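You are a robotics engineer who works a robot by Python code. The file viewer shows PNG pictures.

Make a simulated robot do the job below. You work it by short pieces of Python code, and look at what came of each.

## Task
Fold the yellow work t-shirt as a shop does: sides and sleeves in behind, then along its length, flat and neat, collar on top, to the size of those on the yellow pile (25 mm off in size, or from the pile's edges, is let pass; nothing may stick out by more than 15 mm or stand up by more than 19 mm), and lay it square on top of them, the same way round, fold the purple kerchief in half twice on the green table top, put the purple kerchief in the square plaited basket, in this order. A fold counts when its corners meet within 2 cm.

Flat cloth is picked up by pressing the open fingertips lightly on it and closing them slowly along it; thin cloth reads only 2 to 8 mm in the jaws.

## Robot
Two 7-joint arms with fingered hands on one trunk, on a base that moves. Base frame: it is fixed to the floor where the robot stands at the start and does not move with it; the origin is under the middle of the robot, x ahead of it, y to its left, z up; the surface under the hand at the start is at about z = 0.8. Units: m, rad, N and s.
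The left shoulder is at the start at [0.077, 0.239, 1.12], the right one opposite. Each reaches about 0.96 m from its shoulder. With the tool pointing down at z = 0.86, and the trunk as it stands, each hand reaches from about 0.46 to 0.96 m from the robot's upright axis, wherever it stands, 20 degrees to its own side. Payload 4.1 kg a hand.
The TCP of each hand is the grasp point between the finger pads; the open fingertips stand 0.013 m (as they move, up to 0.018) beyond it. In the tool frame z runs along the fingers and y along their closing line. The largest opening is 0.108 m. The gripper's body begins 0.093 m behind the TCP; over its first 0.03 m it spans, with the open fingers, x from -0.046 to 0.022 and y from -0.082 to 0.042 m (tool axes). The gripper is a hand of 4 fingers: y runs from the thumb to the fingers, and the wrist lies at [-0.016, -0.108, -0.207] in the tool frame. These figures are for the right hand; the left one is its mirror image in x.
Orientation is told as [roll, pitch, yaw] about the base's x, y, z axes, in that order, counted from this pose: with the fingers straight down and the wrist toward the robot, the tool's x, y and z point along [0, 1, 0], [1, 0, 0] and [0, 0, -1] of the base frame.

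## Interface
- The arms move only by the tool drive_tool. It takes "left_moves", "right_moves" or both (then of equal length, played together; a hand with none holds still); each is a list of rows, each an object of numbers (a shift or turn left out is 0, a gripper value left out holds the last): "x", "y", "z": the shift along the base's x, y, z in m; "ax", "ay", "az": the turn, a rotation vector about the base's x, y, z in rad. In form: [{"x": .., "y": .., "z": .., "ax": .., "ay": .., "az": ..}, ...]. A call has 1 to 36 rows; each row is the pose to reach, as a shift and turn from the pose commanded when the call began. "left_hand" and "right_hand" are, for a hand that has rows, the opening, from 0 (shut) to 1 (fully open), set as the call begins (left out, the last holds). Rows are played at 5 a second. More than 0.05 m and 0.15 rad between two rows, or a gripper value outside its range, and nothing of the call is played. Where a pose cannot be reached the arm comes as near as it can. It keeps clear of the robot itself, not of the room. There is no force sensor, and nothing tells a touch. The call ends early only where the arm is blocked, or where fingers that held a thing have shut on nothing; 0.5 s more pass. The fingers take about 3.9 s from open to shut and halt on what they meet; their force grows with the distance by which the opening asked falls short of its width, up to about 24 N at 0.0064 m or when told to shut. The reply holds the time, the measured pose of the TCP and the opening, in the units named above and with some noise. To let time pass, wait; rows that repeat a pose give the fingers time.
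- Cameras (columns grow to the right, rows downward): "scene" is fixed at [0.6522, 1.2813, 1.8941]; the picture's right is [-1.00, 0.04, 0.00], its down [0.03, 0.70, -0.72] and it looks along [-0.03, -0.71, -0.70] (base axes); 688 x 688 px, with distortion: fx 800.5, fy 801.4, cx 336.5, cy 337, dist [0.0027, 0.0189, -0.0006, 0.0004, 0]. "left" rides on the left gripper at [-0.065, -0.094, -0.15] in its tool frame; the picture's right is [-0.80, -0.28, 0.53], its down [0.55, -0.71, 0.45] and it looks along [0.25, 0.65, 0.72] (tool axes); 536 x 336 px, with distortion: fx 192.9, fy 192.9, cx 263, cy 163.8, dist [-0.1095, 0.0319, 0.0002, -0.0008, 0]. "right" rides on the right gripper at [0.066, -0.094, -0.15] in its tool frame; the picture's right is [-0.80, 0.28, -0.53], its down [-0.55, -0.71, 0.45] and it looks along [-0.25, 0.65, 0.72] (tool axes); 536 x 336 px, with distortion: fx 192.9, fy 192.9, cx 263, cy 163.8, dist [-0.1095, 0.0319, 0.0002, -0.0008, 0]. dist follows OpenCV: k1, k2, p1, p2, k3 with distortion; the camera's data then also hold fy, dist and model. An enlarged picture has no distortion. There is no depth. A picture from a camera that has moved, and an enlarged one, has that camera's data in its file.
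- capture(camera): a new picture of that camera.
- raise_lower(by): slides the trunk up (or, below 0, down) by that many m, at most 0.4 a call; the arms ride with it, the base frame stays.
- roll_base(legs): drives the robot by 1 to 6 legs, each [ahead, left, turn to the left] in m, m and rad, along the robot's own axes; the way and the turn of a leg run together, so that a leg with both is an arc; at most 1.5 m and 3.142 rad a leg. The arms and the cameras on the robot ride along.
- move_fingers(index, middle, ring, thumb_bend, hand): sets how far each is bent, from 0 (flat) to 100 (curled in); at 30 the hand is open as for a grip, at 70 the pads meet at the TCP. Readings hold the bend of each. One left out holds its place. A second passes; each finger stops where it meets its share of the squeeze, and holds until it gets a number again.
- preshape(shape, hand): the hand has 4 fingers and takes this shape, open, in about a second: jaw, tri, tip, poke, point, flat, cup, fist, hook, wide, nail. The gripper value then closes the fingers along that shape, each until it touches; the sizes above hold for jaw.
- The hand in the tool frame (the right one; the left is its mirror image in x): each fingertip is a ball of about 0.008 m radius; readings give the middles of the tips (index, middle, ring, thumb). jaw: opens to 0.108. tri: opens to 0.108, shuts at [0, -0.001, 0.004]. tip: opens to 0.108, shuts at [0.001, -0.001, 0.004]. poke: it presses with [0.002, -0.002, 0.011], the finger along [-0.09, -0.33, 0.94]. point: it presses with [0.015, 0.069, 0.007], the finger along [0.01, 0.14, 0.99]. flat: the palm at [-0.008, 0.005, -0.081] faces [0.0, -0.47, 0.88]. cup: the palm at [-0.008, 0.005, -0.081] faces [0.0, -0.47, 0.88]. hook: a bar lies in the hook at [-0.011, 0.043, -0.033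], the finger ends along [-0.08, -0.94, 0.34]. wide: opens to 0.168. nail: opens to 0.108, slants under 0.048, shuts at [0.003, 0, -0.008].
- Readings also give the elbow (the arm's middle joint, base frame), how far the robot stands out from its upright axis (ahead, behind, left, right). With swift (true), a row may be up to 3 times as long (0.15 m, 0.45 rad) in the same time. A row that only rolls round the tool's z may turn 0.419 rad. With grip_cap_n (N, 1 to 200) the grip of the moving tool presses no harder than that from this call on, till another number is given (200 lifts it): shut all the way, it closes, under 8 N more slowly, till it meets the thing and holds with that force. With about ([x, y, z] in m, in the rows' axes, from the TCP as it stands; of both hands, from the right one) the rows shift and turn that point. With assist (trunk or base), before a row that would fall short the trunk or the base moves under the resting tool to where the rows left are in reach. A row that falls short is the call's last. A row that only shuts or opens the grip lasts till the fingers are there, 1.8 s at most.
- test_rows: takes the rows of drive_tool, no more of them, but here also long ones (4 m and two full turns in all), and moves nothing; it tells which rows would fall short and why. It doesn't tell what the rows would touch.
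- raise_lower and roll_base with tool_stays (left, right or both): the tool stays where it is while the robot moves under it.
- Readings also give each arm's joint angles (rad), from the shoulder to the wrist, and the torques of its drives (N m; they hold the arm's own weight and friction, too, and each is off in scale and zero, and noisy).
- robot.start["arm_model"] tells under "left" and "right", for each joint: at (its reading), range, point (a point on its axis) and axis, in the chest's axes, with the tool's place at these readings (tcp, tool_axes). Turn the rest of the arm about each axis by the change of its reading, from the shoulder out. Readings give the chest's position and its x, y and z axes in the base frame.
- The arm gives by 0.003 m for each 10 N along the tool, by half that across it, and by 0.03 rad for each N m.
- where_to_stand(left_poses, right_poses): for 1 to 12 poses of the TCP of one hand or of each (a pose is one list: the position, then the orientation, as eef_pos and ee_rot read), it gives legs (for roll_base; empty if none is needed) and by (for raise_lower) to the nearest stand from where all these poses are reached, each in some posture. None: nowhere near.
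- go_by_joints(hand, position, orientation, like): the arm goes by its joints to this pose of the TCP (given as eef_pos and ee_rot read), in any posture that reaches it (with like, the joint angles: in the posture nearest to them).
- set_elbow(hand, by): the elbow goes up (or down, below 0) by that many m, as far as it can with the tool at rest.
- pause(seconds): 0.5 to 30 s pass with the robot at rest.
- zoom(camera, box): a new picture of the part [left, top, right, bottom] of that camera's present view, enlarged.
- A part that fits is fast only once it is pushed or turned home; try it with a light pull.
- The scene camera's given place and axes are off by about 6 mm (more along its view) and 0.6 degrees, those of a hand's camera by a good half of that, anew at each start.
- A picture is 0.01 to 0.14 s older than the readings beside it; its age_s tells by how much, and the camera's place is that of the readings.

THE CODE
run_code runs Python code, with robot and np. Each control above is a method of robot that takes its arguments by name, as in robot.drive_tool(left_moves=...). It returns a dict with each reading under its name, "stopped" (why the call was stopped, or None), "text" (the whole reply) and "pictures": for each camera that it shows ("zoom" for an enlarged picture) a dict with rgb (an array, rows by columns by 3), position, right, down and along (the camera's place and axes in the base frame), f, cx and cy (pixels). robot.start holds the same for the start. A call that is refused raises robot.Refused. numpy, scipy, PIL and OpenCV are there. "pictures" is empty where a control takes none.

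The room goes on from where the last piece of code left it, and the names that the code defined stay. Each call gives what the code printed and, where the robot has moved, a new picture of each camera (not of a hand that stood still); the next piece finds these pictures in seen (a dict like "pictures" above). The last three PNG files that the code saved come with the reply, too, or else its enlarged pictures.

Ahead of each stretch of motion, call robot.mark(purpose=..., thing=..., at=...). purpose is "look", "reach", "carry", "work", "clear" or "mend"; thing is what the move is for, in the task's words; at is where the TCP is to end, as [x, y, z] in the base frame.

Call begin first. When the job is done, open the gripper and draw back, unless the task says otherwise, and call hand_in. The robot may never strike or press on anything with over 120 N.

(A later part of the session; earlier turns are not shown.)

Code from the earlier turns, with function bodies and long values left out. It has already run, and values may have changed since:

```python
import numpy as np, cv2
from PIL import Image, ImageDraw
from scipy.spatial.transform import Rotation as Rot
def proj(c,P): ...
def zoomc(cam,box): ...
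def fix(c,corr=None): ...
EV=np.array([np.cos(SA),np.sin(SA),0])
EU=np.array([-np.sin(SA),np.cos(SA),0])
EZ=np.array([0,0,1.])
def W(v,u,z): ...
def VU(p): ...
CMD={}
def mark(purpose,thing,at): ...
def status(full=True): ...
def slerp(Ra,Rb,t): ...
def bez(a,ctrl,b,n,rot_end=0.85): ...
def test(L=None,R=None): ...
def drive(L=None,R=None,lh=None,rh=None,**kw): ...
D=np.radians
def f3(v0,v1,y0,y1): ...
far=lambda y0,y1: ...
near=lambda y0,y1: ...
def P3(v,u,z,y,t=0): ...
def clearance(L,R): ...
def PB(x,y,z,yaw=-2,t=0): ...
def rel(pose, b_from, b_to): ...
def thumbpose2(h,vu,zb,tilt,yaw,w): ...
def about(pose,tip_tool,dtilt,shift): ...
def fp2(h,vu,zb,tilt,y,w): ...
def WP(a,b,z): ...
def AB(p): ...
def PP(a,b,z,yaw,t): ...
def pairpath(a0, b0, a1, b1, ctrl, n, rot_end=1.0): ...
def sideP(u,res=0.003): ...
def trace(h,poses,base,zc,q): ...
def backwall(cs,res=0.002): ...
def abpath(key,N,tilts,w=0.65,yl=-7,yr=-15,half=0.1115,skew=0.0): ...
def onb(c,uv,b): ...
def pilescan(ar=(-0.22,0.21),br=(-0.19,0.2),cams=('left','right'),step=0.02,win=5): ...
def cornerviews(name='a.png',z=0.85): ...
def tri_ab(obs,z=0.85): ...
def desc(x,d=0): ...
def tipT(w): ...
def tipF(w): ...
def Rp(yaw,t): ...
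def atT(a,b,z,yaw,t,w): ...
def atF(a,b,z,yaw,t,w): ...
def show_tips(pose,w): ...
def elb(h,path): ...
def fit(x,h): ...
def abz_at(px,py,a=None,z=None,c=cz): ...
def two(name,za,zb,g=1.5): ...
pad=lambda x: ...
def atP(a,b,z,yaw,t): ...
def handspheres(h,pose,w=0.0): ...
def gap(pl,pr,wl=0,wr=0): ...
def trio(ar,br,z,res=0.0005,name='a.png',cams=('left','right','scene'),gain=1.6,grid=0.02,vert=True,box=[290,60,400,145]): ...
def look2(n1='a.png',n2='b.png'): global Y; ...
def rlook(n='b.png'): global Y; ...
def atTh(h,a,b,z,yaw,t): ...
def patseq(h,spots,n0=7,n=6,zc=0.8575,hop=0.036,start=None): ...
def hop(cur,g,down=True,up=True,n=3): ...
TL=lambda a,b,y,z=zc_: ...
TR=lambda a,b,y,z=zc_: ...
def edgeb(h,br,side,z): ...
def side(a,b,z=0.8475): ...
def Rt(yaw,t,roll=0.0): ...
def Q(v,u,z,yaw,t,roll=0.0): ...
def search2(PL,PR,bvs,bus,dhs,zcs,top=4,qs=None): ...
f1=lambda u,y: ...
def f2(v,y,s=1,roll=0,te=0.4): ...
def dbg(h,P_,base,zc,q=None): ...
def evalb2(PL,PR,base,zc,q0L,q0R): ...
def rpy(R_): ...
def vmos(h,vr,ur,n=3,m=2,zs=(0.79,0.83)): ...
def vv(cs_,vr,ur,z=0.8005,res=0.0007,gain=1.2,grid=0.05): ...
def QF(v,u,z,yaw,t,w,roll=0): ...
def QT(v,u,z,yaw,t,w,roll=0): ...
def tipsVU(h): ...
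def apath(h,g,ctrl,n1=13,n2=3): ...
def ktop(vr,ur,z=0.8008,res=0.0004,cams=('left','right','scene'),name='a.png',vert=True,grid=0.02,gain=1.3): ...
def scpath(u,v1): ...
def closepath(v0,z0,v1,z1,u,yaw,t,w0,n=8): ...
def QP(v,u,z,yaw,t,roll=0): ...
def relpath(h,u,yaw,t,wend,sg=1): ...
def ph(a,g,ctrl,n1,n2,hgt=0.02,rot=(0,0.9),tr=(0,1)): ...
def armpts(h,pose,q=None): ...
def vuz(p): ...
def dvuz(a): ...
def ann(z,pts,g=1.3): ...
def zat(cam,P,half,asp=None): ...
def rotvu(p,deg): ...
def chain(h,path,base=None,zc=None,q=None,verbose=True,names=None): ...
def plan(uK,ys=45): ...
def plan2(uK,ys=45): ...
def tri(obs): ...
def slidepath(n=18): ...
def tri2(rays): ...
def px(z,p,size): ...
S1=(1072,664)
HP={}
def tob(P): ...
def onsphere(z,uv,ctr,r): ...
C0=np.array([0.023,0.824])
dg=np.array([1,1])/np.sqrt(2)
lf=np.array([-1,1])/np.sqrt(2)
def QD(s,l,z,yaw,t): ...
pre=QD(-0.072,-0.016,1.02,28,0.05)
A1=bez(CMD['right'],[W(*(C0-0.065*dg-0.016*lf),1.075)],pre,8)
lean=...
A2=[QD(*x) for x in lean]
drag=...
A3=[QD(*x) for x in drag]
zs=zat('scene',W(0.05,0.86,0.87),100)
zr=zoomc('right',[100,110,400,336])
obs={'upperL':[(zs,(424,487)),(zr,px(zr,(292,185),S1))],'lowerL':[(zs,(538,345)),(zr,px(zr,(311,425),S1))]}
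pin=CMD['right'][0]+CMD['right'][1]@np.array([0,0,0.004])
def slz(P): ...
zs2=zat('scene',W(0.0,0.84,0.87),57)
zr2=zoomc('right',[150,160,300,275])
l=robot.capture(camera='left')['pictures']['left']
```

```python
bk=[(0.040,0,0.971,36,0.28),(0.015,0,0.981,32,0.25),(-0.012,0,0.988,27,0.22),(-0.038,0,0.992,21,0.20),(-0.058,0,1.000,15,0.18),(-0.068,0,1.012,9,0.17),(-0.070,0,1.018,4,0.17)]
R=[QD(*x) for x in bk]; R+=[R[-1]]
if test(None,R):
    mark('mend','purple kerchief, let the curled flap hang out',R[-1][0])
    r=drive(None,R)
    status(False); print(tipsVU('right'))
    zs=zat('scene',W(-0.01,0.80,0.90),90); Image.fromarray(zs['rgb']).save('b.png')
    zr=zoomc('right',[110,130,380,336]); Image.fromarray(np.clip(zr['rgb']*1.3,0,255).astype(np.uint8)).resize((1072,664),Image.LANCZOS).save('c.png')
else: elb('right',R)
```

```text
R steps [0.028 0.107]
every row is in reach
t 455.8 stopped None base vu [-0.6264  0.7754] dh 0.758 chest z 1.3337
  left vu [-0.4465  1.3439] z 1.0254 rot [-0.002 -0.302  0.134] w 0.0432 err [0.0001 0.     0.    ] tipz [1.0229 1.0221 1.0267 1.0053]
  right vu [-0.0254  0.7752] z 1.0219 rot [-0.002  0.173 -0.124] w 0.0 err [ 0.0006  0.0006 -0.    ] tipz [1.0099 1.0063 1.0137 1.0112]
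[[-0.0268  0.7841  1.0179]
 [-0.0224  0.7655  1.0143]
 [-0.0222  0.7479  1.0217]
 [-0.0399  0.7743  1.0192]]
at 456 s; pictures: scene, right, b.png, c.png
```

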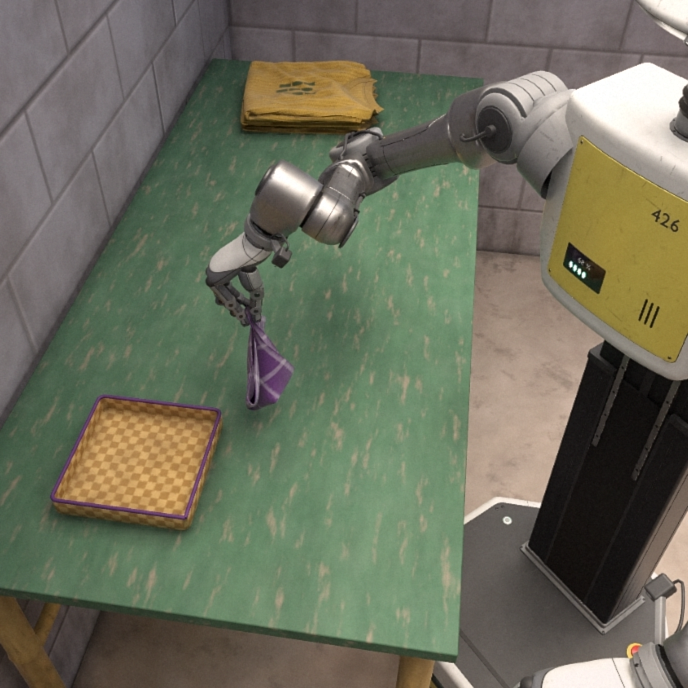

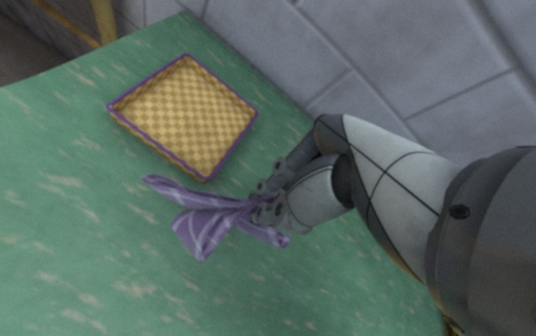

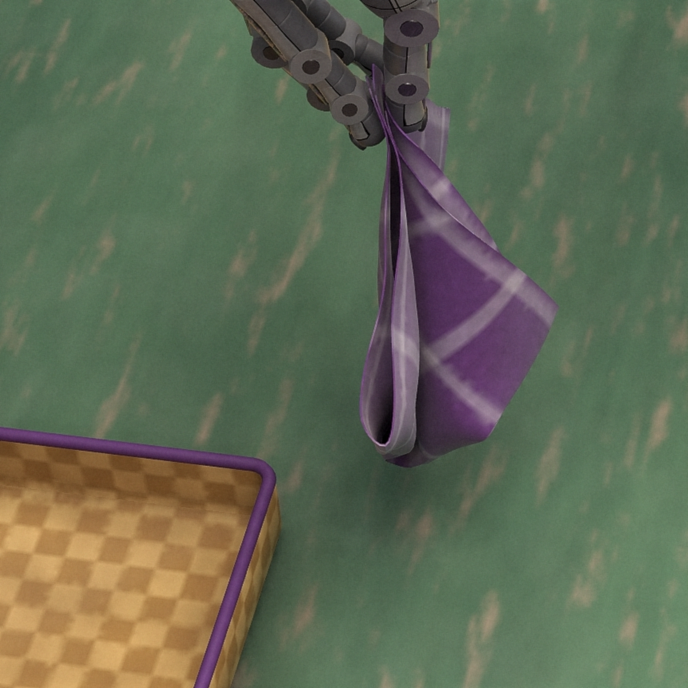

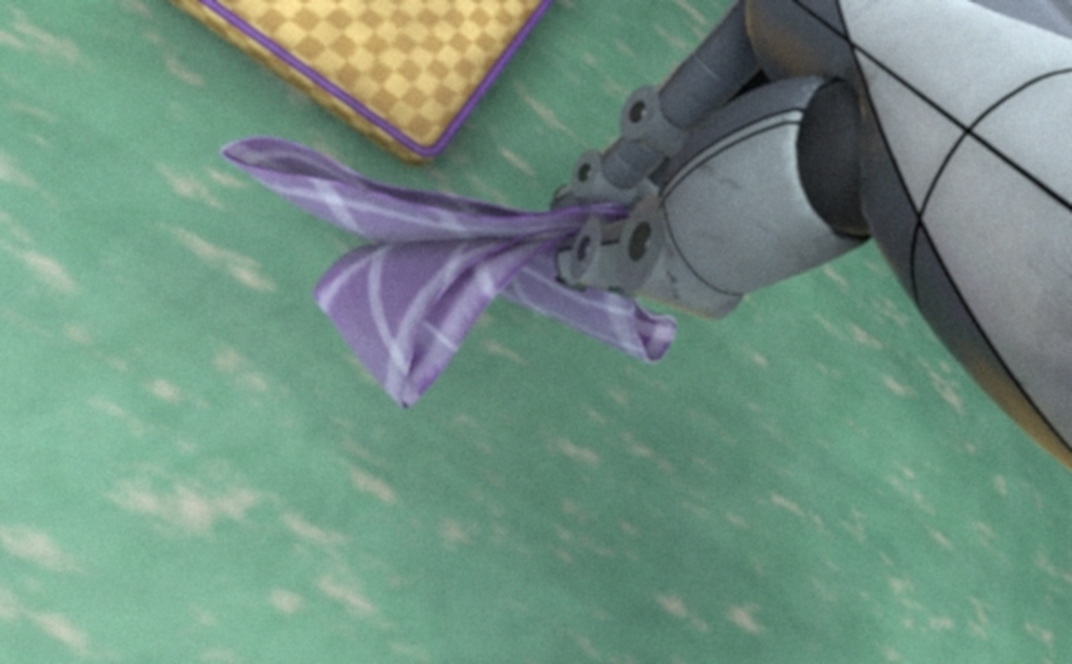

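```python
obs={'outerL':[(zs,(392,457)),(zr,px(zr,(221,153),S1))],'inner':[(zs,(557,310)),(zr,px(zr,(405,405),S1))],'kink':[(zs,(487,440)),(zr,px(zr,(317,293),S1))],'right':[(zs,(445,108)),(zr,px(zr,(665,338),S1))]}
pin=CMD['right'][0]+CMD['right'][1]@np.array([0,0,0.004]); print('pinch',vuz(pin),slz(pin))
for k,o in obs.items():
    P,res=tri(o); HP[k]=P; e=dvuz((P-pin)*1000); print(k,vuz(P),res,'rel',np.round(e),'dir %.0f'%(np.degrees(np.arctan2(e[1],e[0]))%360),'dist %.3f'%np.linalg.norm(P-pin))
P=onsphere(zs,(408,467),pin,0.195); HP['tip']=P; print('tip',vuz(P),np.round(dvuz((P-pin)*1000)),slz(P),[round(float(np.linalg.norm(P-HP[k])),3) for k in obs])
zr2=zoomc('right',[155,170,285,270]); Image.fromarray(np.clip(zr2['rgb']*1.3,0,255).astype(np.uint8)).resize((1340,830),Image.LANCZOS).save('c.png')
```

```text
pinch [-0.026  0.775  1.018] [-0.07   0.     1.018]
outerL [-0.057  0.891  0.939] [0.0008, 0.0008] rel [-30. 117. -79.] dir 105 dist 0.144
inner [-0.099  0.772  0.906] [0.0014, 0.0014] rel [ -72.   -3. -112.] dir 182 dist 0.133
kink [-0.078  0.829  0.882] [0.0014, 0.0014] rel [ -52.   55. -136.] dir 133 dist 0.155
right [-0.029  0.693  0.948] [0.0068, 0.0068] rel [ -3. -82. -70.] dir 268 dist 0.107
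tip [-0.035  0.803  0.825] [  -9.   29. -193.] [-0.056  0.026  0.825] [0.145, 0.108, 0.076, 0.166]
at 457 s; pictures: c.png
```

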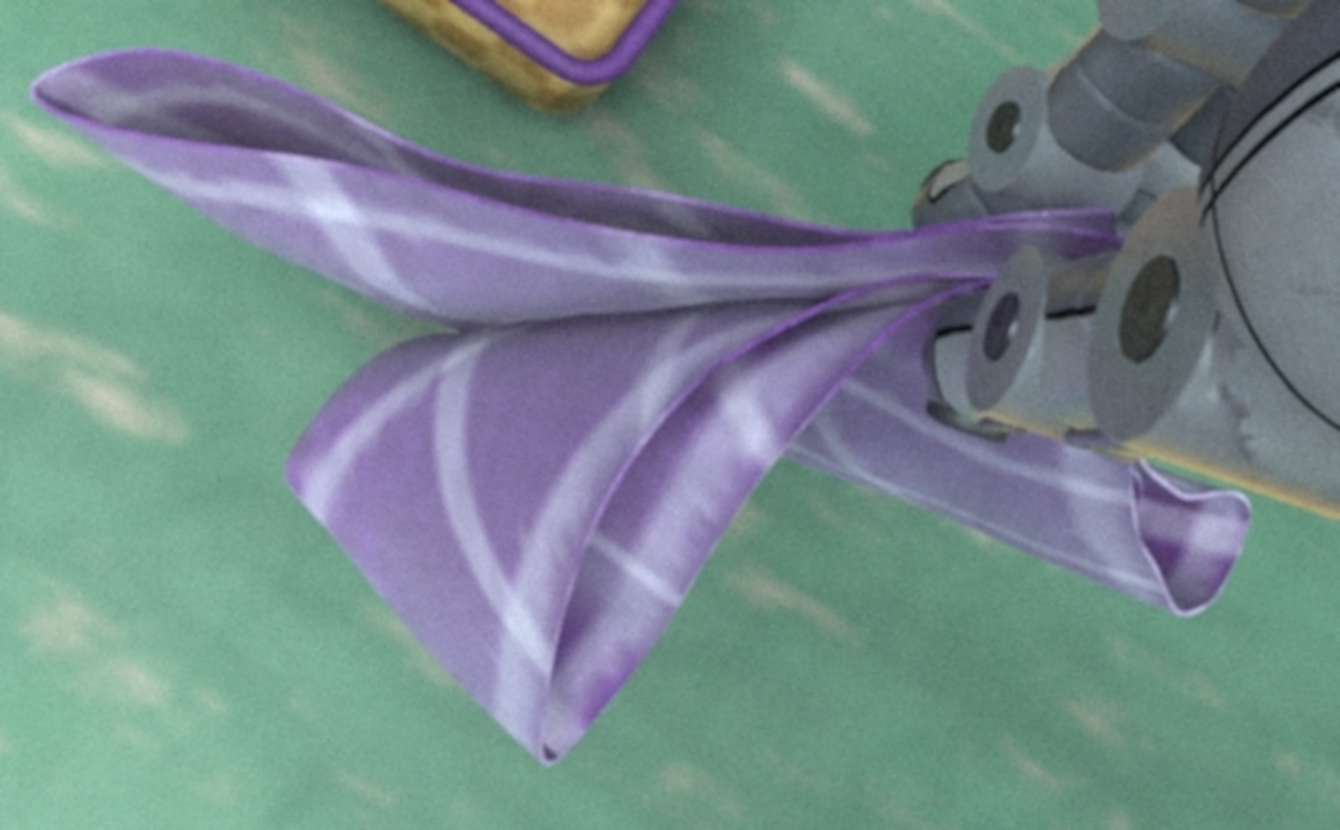

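```python
LFW=lf[0]*EV+lf[1]*EU
def QL(s,l,z,yaw,t,phi):
    R_=Rot.from_rotvec(LFW*D(phi)).as_matrix()@Rt(yaw,t); p=C0+s*dg+l*lf
    return (W(p[0],p[1],z)-R_@np.array([0,0,0.004]),R_)
pth=[(-0.066,-0.010,1.011,-2,0.16,0),(-0.061,-0.020,1.001,-7,0.15,0),(-0.058,-0.023,0.991,-10,0.14,1),(-0.045,-0.022,0.988,-10,0.13,5),(-0.025,-0.020,0.987,-10,0.12,11),(-0.004,-0.018,0.984,-10,0.11,17),(0.016,-0.016,0.979,-10,0.10,23),(0.034,-0.014,0.973,-10,0.10,28)]
R=[QL(*x) for x in pth]
if test(None,R):
    mark('mend','purple kerchief, lean it so the curled flap falls open',R[-1][0])
    r=drive(None,R)
    status(False); print(tipsVU('right'))
    zs=zat('scene',W(0.02,0.83,0.88),80); Image.fromarray(zs['rgb']).save('b.png')
    zr=zoomc('right',[130,130,350,300]); Image.fromarray(np.clip(zr['rgb']*1.3,0,255).astype(np.uint8)).resize((1072,664),Image.LANCZOS).save('c.png')
else: elb('right',R)
```

```text
R steps [0.022 0.105]
every row is in reach
t 458.8 stopped None base vu [-0.6264  0.7754] dh 0.758 chest z 1.3327
  left vu [-0.4471  1.3431] z 1.0260 rot [-0.002 -0.302  0.134] w 0.0432 err [-0.0006 -0.0007  0.0006] tipz [1.0235 1.0227 1.0273 1.0059]
  right vu [0.0585 0.8394] z 0.9766 rot [-0.424  0.367 -0.47 ] w 0.0 err [-0.0001  0.      0.0002] tipz [0.9617 0.9651 0.9787 0.9691]
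[[0.0576 0.8464 0.9697]
 [0.0576 0.8272 0.9731]
 [0.0567 0.8138 0.9867]
 [0.0438 0.8414 0.9771]]
at 459 s; pictures: scene, right, b.png, c.png
```

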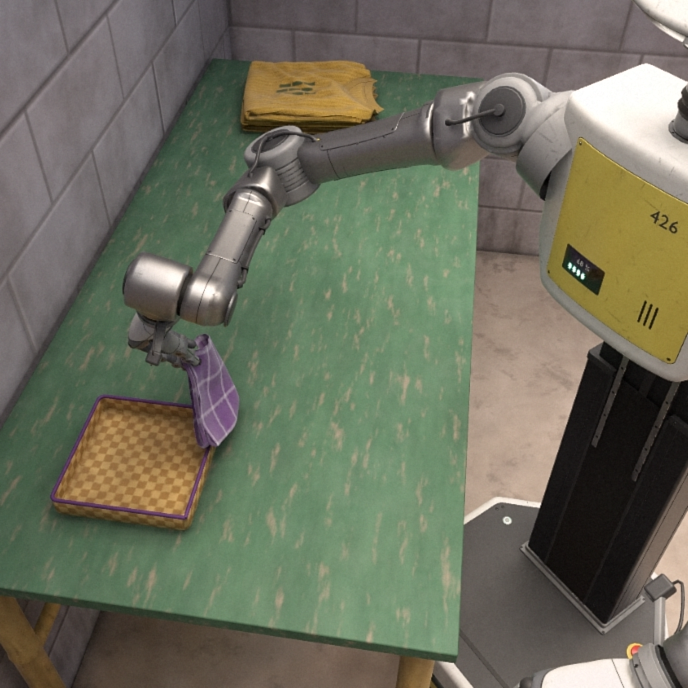

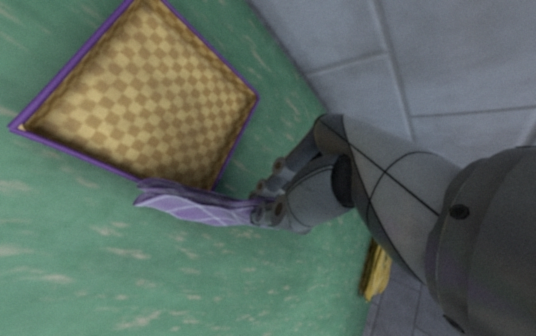

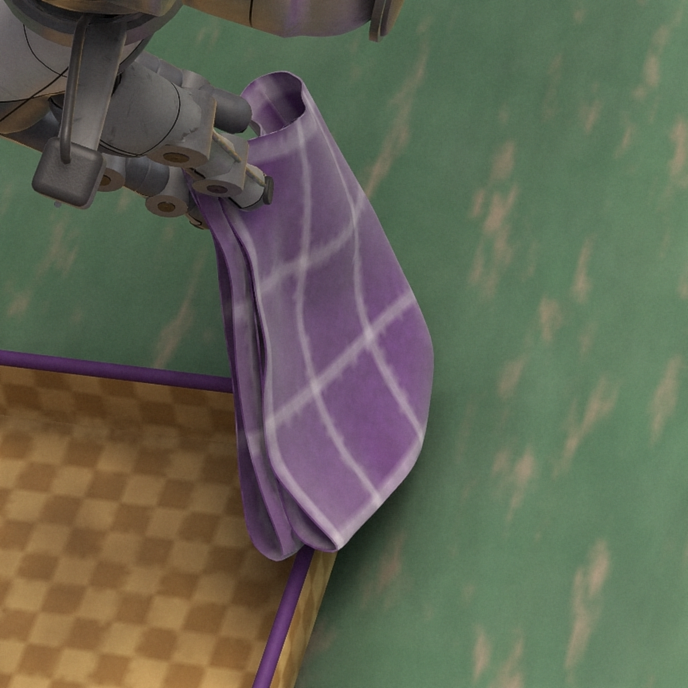

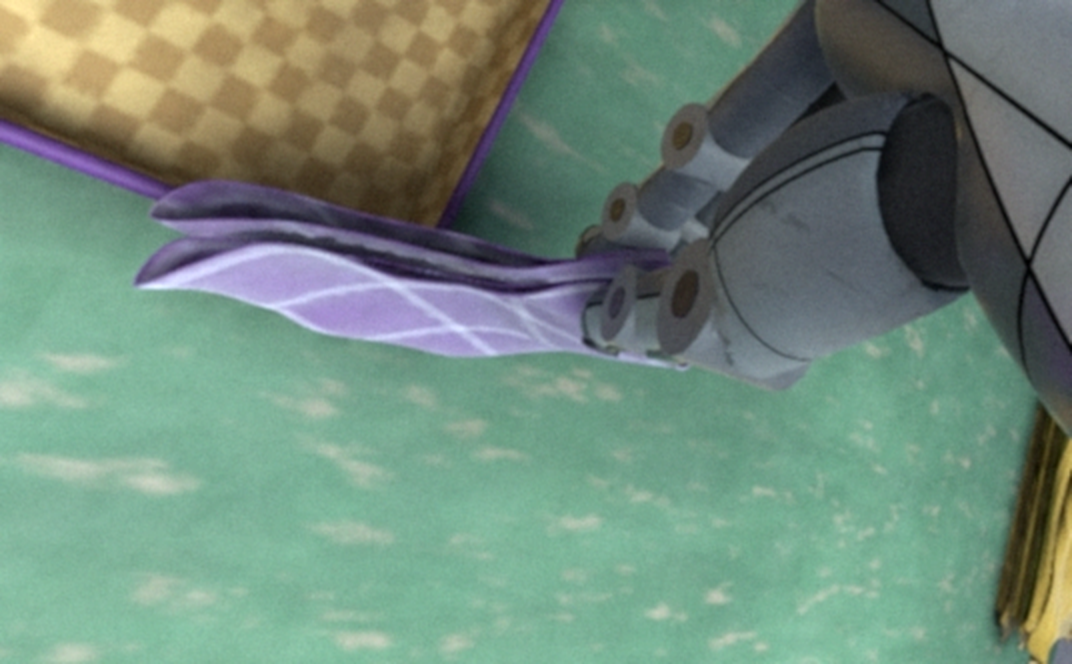

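```python
obs={'outerL':[(zs,(277,560)),(zr,px(zr,(152,213),S1))],'inner':[(zs,(338,550)),(zr,px(zr,(134,287),S1))]}
pin=CMD['right'][0]+CMD['right'][1]@np.array([0,0,0.004]); print('pinch',vuz(pin),slz(pin))
for k,o in obs.items():
    P,res=tri(o); HP[k]=P; print(k,vuz(P),res,slz(P),'dist %.3f'%np.linalg.norm(P-pin))
P=onsphere(zs,(283,78),pin,0.14); print('right',vuz(P),slz(P))
for uv in ((433,370),(420,460),(415,295)):
    P=onsphere(zs,uv,pin,0.192); print(uv,vuz(P),slz(P))
```

```text
pinch [0.057 0.838 0.973] [ 0.034 -0.014  0.973]
outerL [0.019 0.928 0.872] [0.0006, 0.0006] [0.071 0.076 0.872] dist 0.140
inner [-0.002  0.922  0.873] [0.0001, 0.0001] [0.052 0.086 0.873] dist 0.143
right [0.072 0.716 0.906] [-0.042 -0.111  0.906]
(433, 370) [0.005 0.772 0.801] [-0.05  -0.024  0.801]
(420, 460) [0.001 0.812 0.791] [-0.024  0.007  0.791]
(415, 295) [0.019 0.742 0.811] [-0.061 -0.055  0.811]
at 459 s; pictures: none, as the robot has not moved
```

```python
a=CMD['right']; gR_=Rt(42,0.42)
pp=[(0.046,-0.013,0.968),(0.058,-0.012,0.962),(0.069,-0.010,0.956),(0.079,-0.008,0.950),(0.088,-0.006,0.944),(0.096,-0.004,0.939),(0.103,-0.002,0.935),(0.109,0,0.932)]
R=[]
for i,(s,l,z) in enumerate(pp,1):
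    R_=slerp(a[1],gR_,i/len(pp)); p=C0+s*dg+l*lf; R.append((W(p[0],p[1],z)-R_@np.array([0,0,0.004]),R_))
if test(None,R):
    mark('carry','purple kerchief, lay it in the basket',A3[-2][0])
    r=drive(None,R)
    status(False); print(tipsVU('right'))
    zs=zat('scene',W(0.06,0.87,0.86),90); Image.fromarray(zs['rgb']).save('b.png')
    zr=zoomc('right',[110,110,380,320]); Image.fromarray(np.clip(zr['rgb']*1.3,0,255).astype(np.uint8)).resize((1072,664),Image.LANCZOS).save('c.png')
else: elb('right',R)
```

```text
R steps [0.013 0.116]
every row is in reach
t 461.9 stopped None base vu [-0.6264  0.7754] dh 0.758 chest z 1.3334
  left vu [-0.4464  1.3437] z 1.0254 rot [-0.002 -0.302  0.134] w 0.0432 err [ 0.0002 -0.0002  0.    ] tipz [1.0229 1.0221 1.0267 1.0053]
  right vu [0.1025 0.9025] z 0.9351 rot [0.002 0.422 0.545] w 0.0 err [ 0.0012  0.0001 -0.0006] tipz [0.9234 0.9191 0.9265 0.928 ]
[[0.0951 0.908  0.9314]
 [0.1094 0.8955 0.9271]
 [0.1218 0.883  0.9345]
 [0.0914 0.8927 0.936 ]]
at 462 s; pictures: scene, right, b.png, c.png
```

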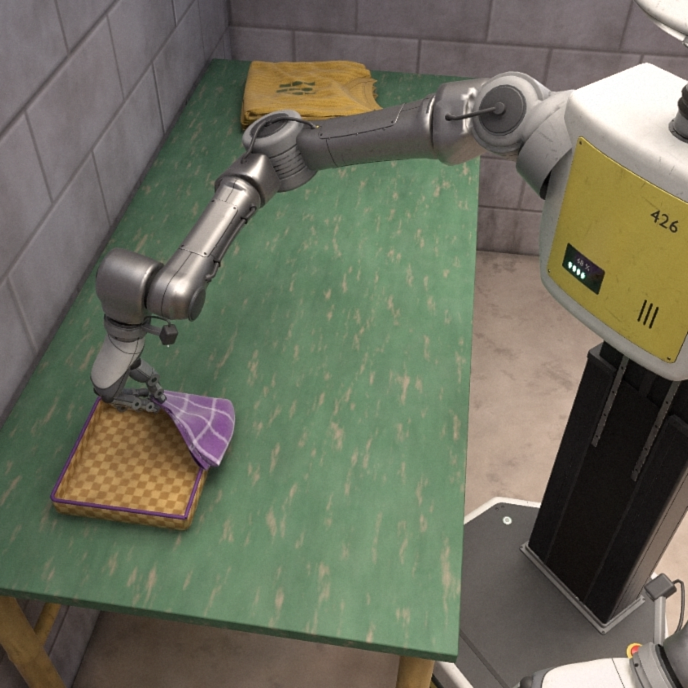

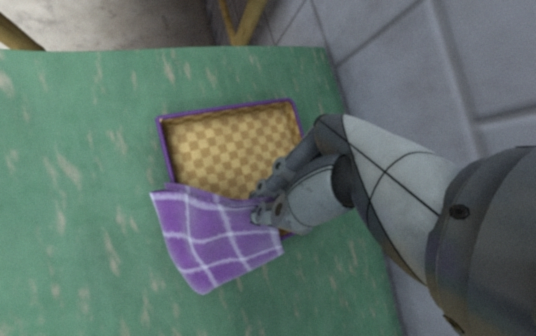

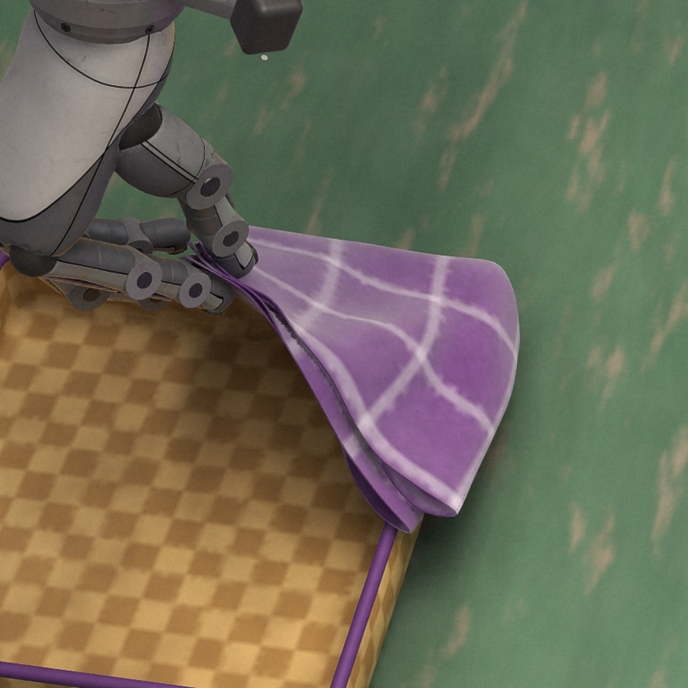

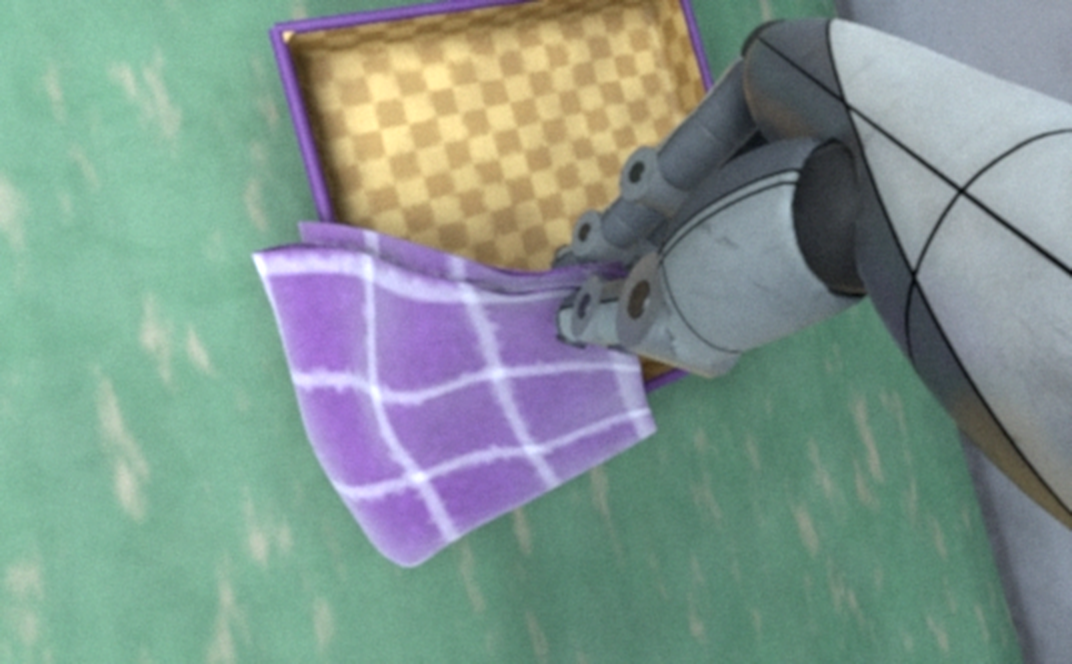

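```python
obs={'tip':[(zs,(503,267)),(zr,px(zr,(410,567),S1))],'topL':[(zs,(457,516)),(zr,px(zr,(252,255),S1))],'botL':[(zs,(410,532)),(zr,px(zr,(300,222),S1))],'stripeR':[(zs,(336,241)),(zr,px(zr,(558,486),S1))]}
pin=CMD['right'][0]+CMD['right'][1]@np.array([0,0,0.004]); print('pinch',vuz(pin),slz(pin))
for k,o in obs.items():
    P,res=tri(o); HP[k]=P; print(k,vuz(P),res,slz(P),'dist %.3f'%np.linalg.norm(P-pin))
P=onsphere(zr,px(zr,(654,432),S1),pin,0.14); print('right',vuz(P),slz(P))
```

```text
pinch [0.1   0.901 0.932] [ 0.109 -0.     0.932]
tip [0.015 0.784 0.818] [0.0007, 0.0007] [-0.034 -0.023  0.818] dist 0.184
topL [-0.008  0.943  0.848] [0.0002, 0.0002] [0.063 0.106 0.848] dist 0.143
botL [0.011 0.951 0.843] [0.0006, 0.0006] [0.082 0.098 0.843] dist 0.135
stripeR [0.088 0.798 0.84 ] [0.0004, 0.0004] [ 0.027 -0.064  0.84 ] dist 0.138
right [0.142 0.802 0.842] [ 0.069 -0.1    0.842]
at 462 s; pictures: none, as the robot has not moved
```

```python
dr=[(0.122,0.006,0.929,43,0.42),(0.136,0.012,0.926,44,0.42),(0.151,0.017,0.922,46,0.42),(0.166,0.020,0.917,47,0.42),(0.180,0.020,0.910,48,0.42),(0.192,0.018,0.900,49,0.42),(0.202,0.014,0.890,50,0.42)]
R=[QD(*x) for x in dr]
if test(None,R):
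    mark('carry','purple kerchief, lay it in the basket',A3[-2][0])
    r=drive(None,R)
    status(False); print(tipsVU('right'))
    zs=zat('scene',W(0.12,0.92,0.84),95); Image.fromarray(zs['rgb']).save('b.png')
    zr=zoomc('right',[110,110,400,336]); Image.fromarray(np.clip(zr['rgb']*1.3,0,255).astype(np.uint8)).resize((1072,664),Image.LANCZOS).save('c.png')
    Z=ktop((-0.01,0.27),(0.79,1.07),z=0.810,res=0.0005,vert=False,gain=1.1,cams=('right','scene'))
else: elb('right',R)
```

```text
R steps [0.016 0.035]
every row is in reach
t 463.8 stopped None base vu [-0.6264  0.7754] dh 0.758 chest z 1.3334
  left vu [-0.4466  1.3442] z 1.0253 rot [-0.002 -0.302  0.134] w 0.0432 err [ 0.0001  0.0003 -0.0001] tipz [1.0228 1.022  1.0266 1.0052]
  right vu [0.1576 0.9784] z 0.8932 rot [-0.002  0.419  0.677] w 0.0 err [ 0.0007  0.0003 -0.0005] tipz [0.8815 0.8773 0.8847 0.8861]
[[0.1496 0.9829 0.8895]
 [0.1654 0.9724 0.8853]
 [0.1794 0.9616 0.8927]
 [0.148  0.9672 0.8941]]
{'right': array([0.088, 1.004, 1.069]), 'scene': array([-0.302,  1.667,  1.89 ])}
at 464 s; pictures: scene, right, b.png, c.png, a.png
```

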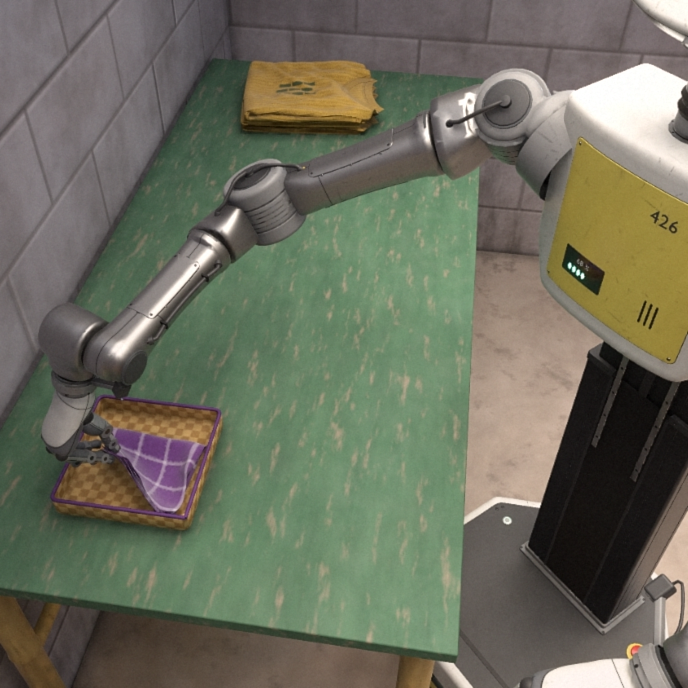

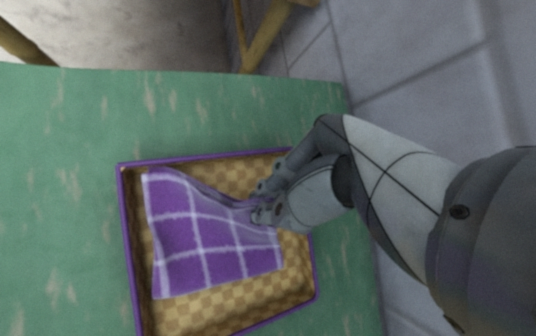

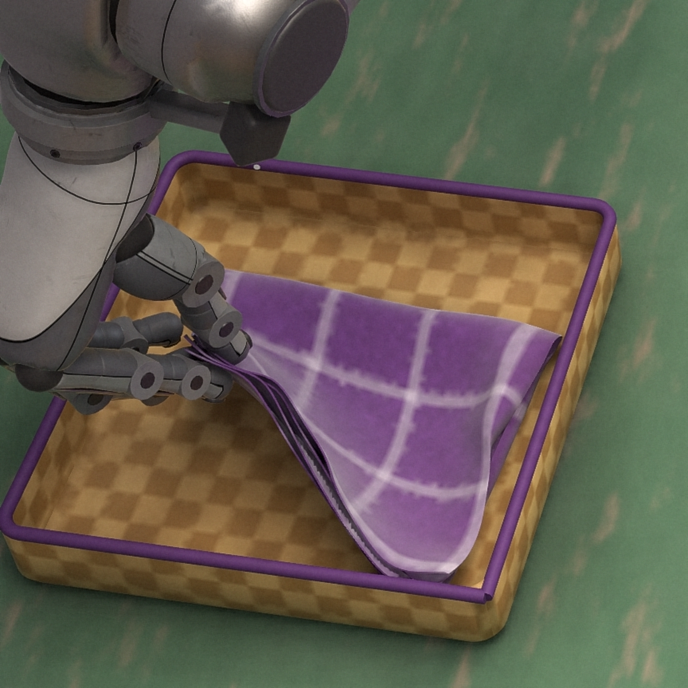

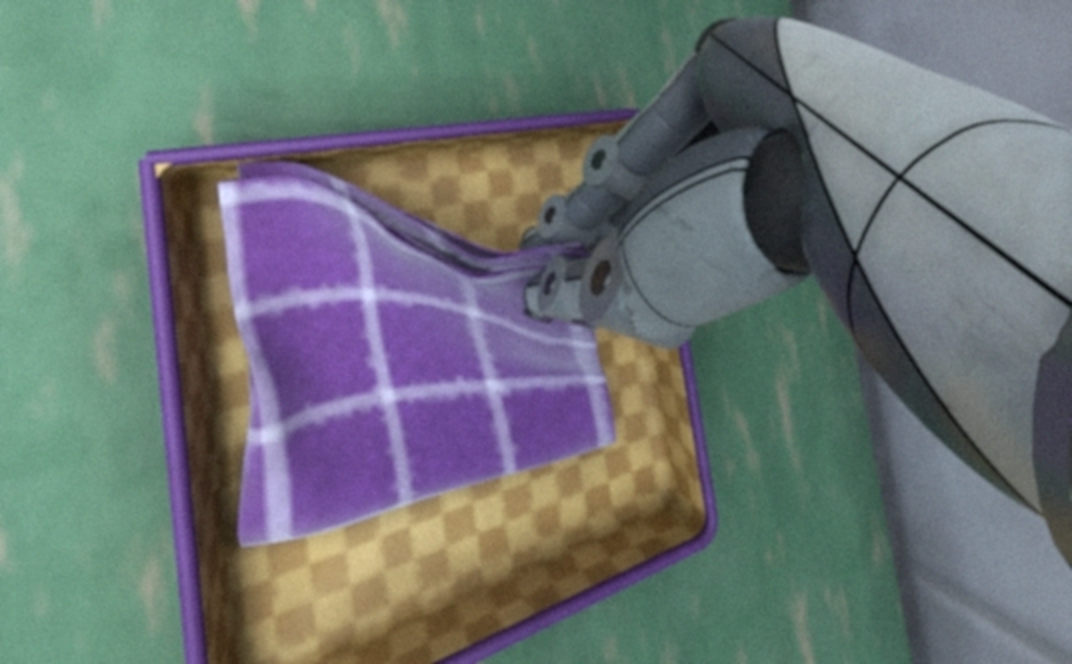

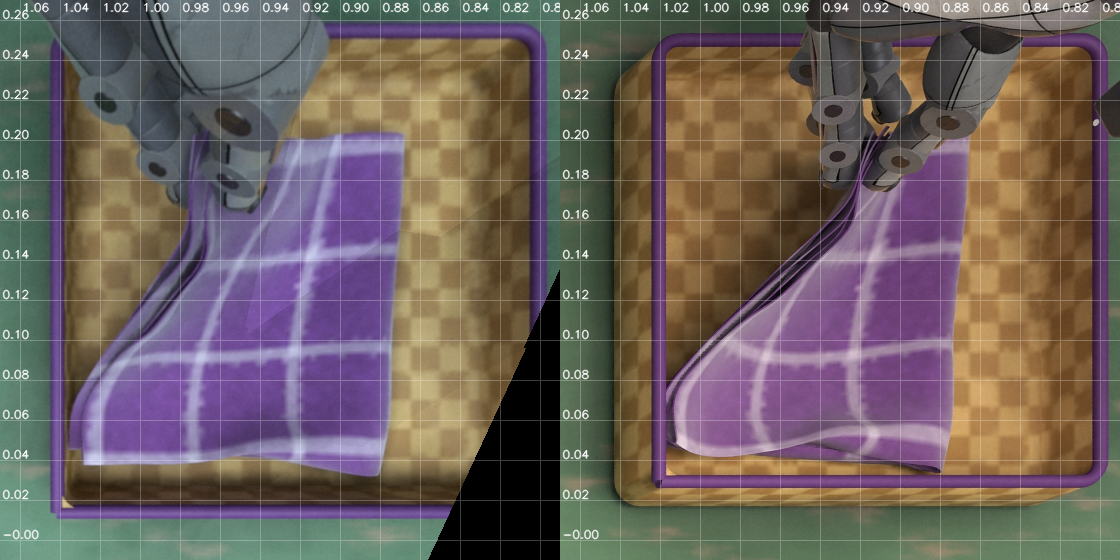

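```python
R=[QP(0.163,0.985,0.879,49,0.42),QP(0.170,0.991,0.868,48,0.42),QP(0.174,0.995,0.860,48,0.42)]
if test(None,R):
    mark('carry','purple kerchief, lay it in the basket',R[-1][0])
    r=drive(None,R); status(False); print(tipsVU('right'))
    Z=ktop((-0.01,0.27),(0.79,1.07),z=0.810,res=0.0005,vert=False,gain=1.1,cams=('right','scene'))
    zr=zoomc('right',[200,150,330,260]); Image.fromarray(np.clip(zr['rgb']*1.4,0,255).astype(np.uint8)).resize((1072,664),Image.LANCZOS).save('c.png')
    zs=zat('scene',W(0.16,0.98,0.84),60); Image.fromarray(zs['rgb']).save('b.png')
```

```text
R steps [0.015 0.017]
every row is in reach
t 464.9 stopped None base vu [-0.6264  0.7754] dh 0.758 chest z 1.3334
  left vu [-0.4467  1.3441] z 1.0254 rot [-0.002 -0.302  0.134] w 0.0432 err [0.     0.0002 0.    ] tipz [1.0229 1.0221 1.0267 1.0053]
  right vu [0.175  0.9966] z 0.8634 rot [-0.002  0.421  0.651] w 0.0 err [-0.0001  0.0004 -0.0003] tipz [0.8517 0.8475 0.8549 0.8563]
[[0.1671 1.0013 0.8597]
 [0.1826 0.9903 0.8555]
 [0.1963 0.9792 0.8629]
 [0.165  0.9856 0.8643]]
{'right': array([0.106, 1.024, 1.039]), 'scene': array([-0.302,  1.667,  1.89 ])}
at 465 s; pictures: scene, right, a.png, c.png, b.png
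```

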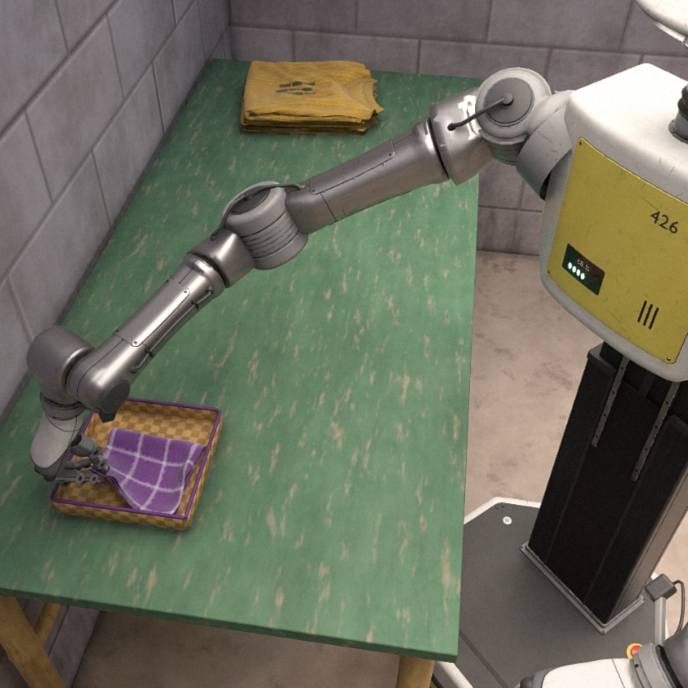

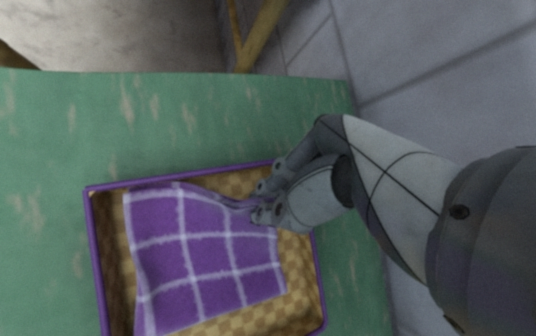

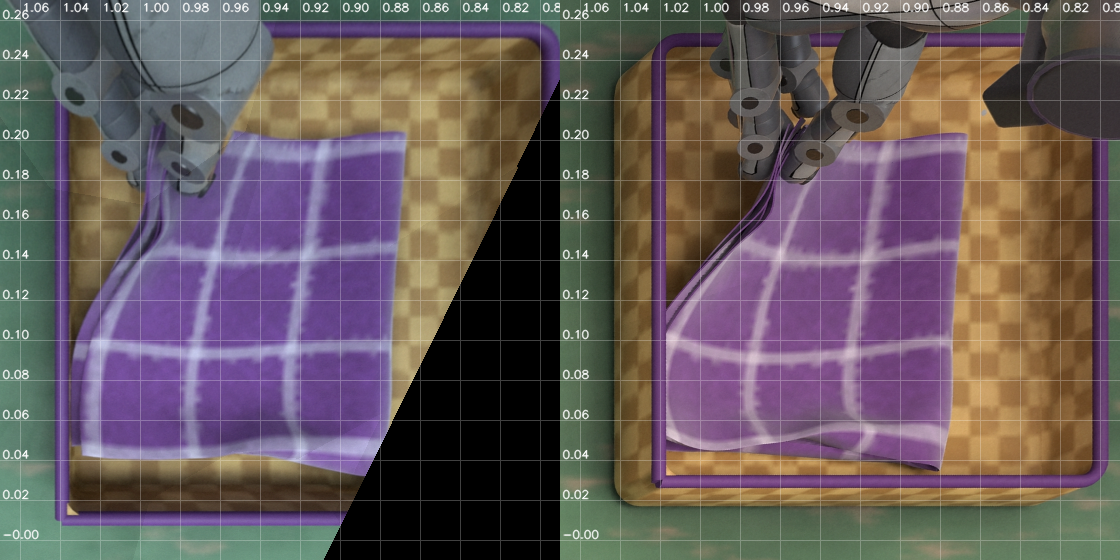

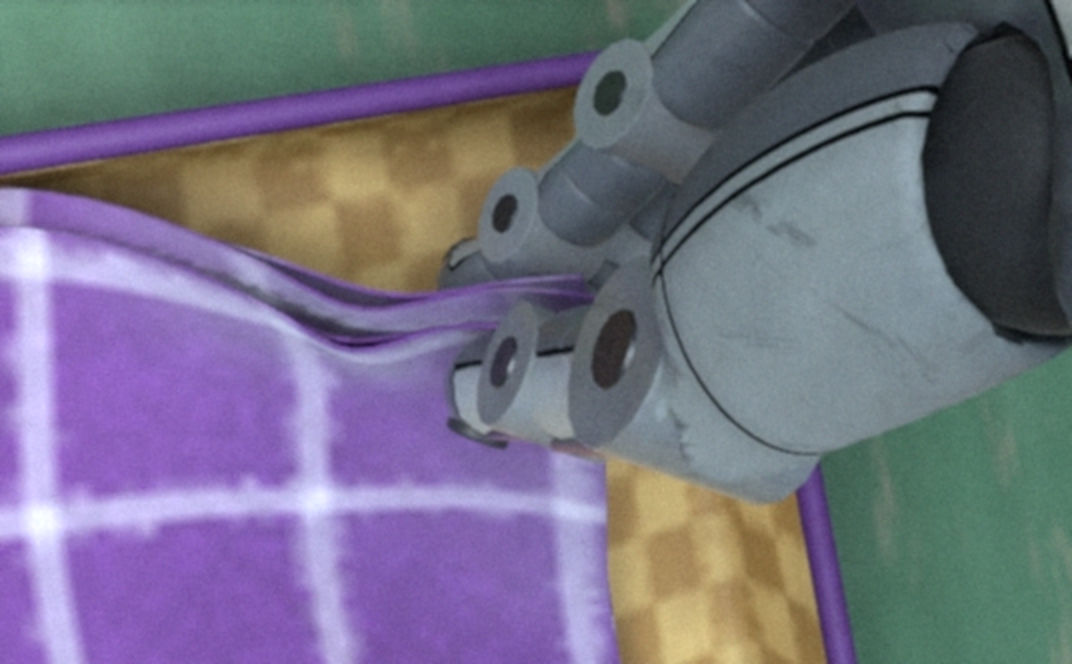

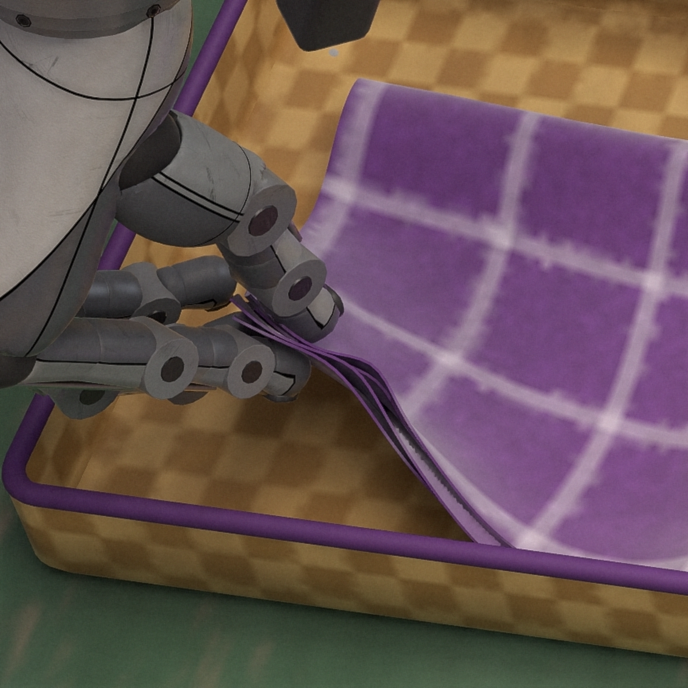

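```python
pF=CMD['right'][0]+CMD['right'][1]@tipF(0); f0=VU(pF); print(vuz(pF))
dd=np.array([np.cos(D(40)),np.sin(D(40))])
R=[]
for i in range(1,10):
    w=min(0.05,0.0056*i); p=f0+dd*0.0042*i
    R.append(QF(p[0],p[1],pF[2]+0.001,48,0.42,w))
e=R[-1]
R+=[(e[0]+0.008*EZ+0.002*EV,Rt(48,0.39)),(e[0]+0.020*EZ,Rt(48,0.33)),(e[0]+0.034*EZ-0.006*EV-0.006*EU,Rt(47,0.26))]
if test(None,R):
    mark('clear','purple kerchief',R[-1][0])
    r=drive(None,R,None,0.05/0.108); status(False); print(tipsVU('right'))
    Z=ktop((-0.01,0.27),(0.79,1.07),z=0.810,res=0.0005,vert=False,gain=1.1,cams=('right','scene'))
    zr=zoomc('right',[170,140,340,280]); Image.fromarray(np.clip(zr['rgb']*1.4,0,255).astype(np.uint8)).resize((1072,664),Image.LANCZOS).save('c.png')
    zs=zat('scene',W(0.14,0.96,0.83),75); Image.fromarray(zs['rgb']).save('b.png')
else: elb('right',R)
```

```text
[0.179 1.    0.857]
R steps [0.016 0.072]
every row is in reach
t 467.8 stopped None base vu [-0.6264  0.7754] dh 0.758 chest z 1.3324
  left vu [-0.4469  1.3434] z 1.0258 rot [-0.002 -0.302  0.134] w 0.0432 err [-0.0004 -0.0004  0.0004] tipz [1.0233 1.0225 1.0271 1.0057]
  right vu [0.1836 0.9982] z 0.9089 rot [-0.004  0.258  0.63 ] w 0.0498 err [0.0009 0.0005 0.0001] tipz [0.8875 0.8888 0.8922 0.9069]
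[[0.1982 1.0261 0.8955]
 [0.2122 1.0142 0.8968]
 [0.2255 1.0028 0.9002]
 [0.1634 0.9708 0.9149]]
{'right': array([0.096, 1.007, 1.078]), 'scene': array([-0.302,  1.667,  1.89 ])}
at 468 s; pictures: scene, right, a.png, c.png, b.png
```

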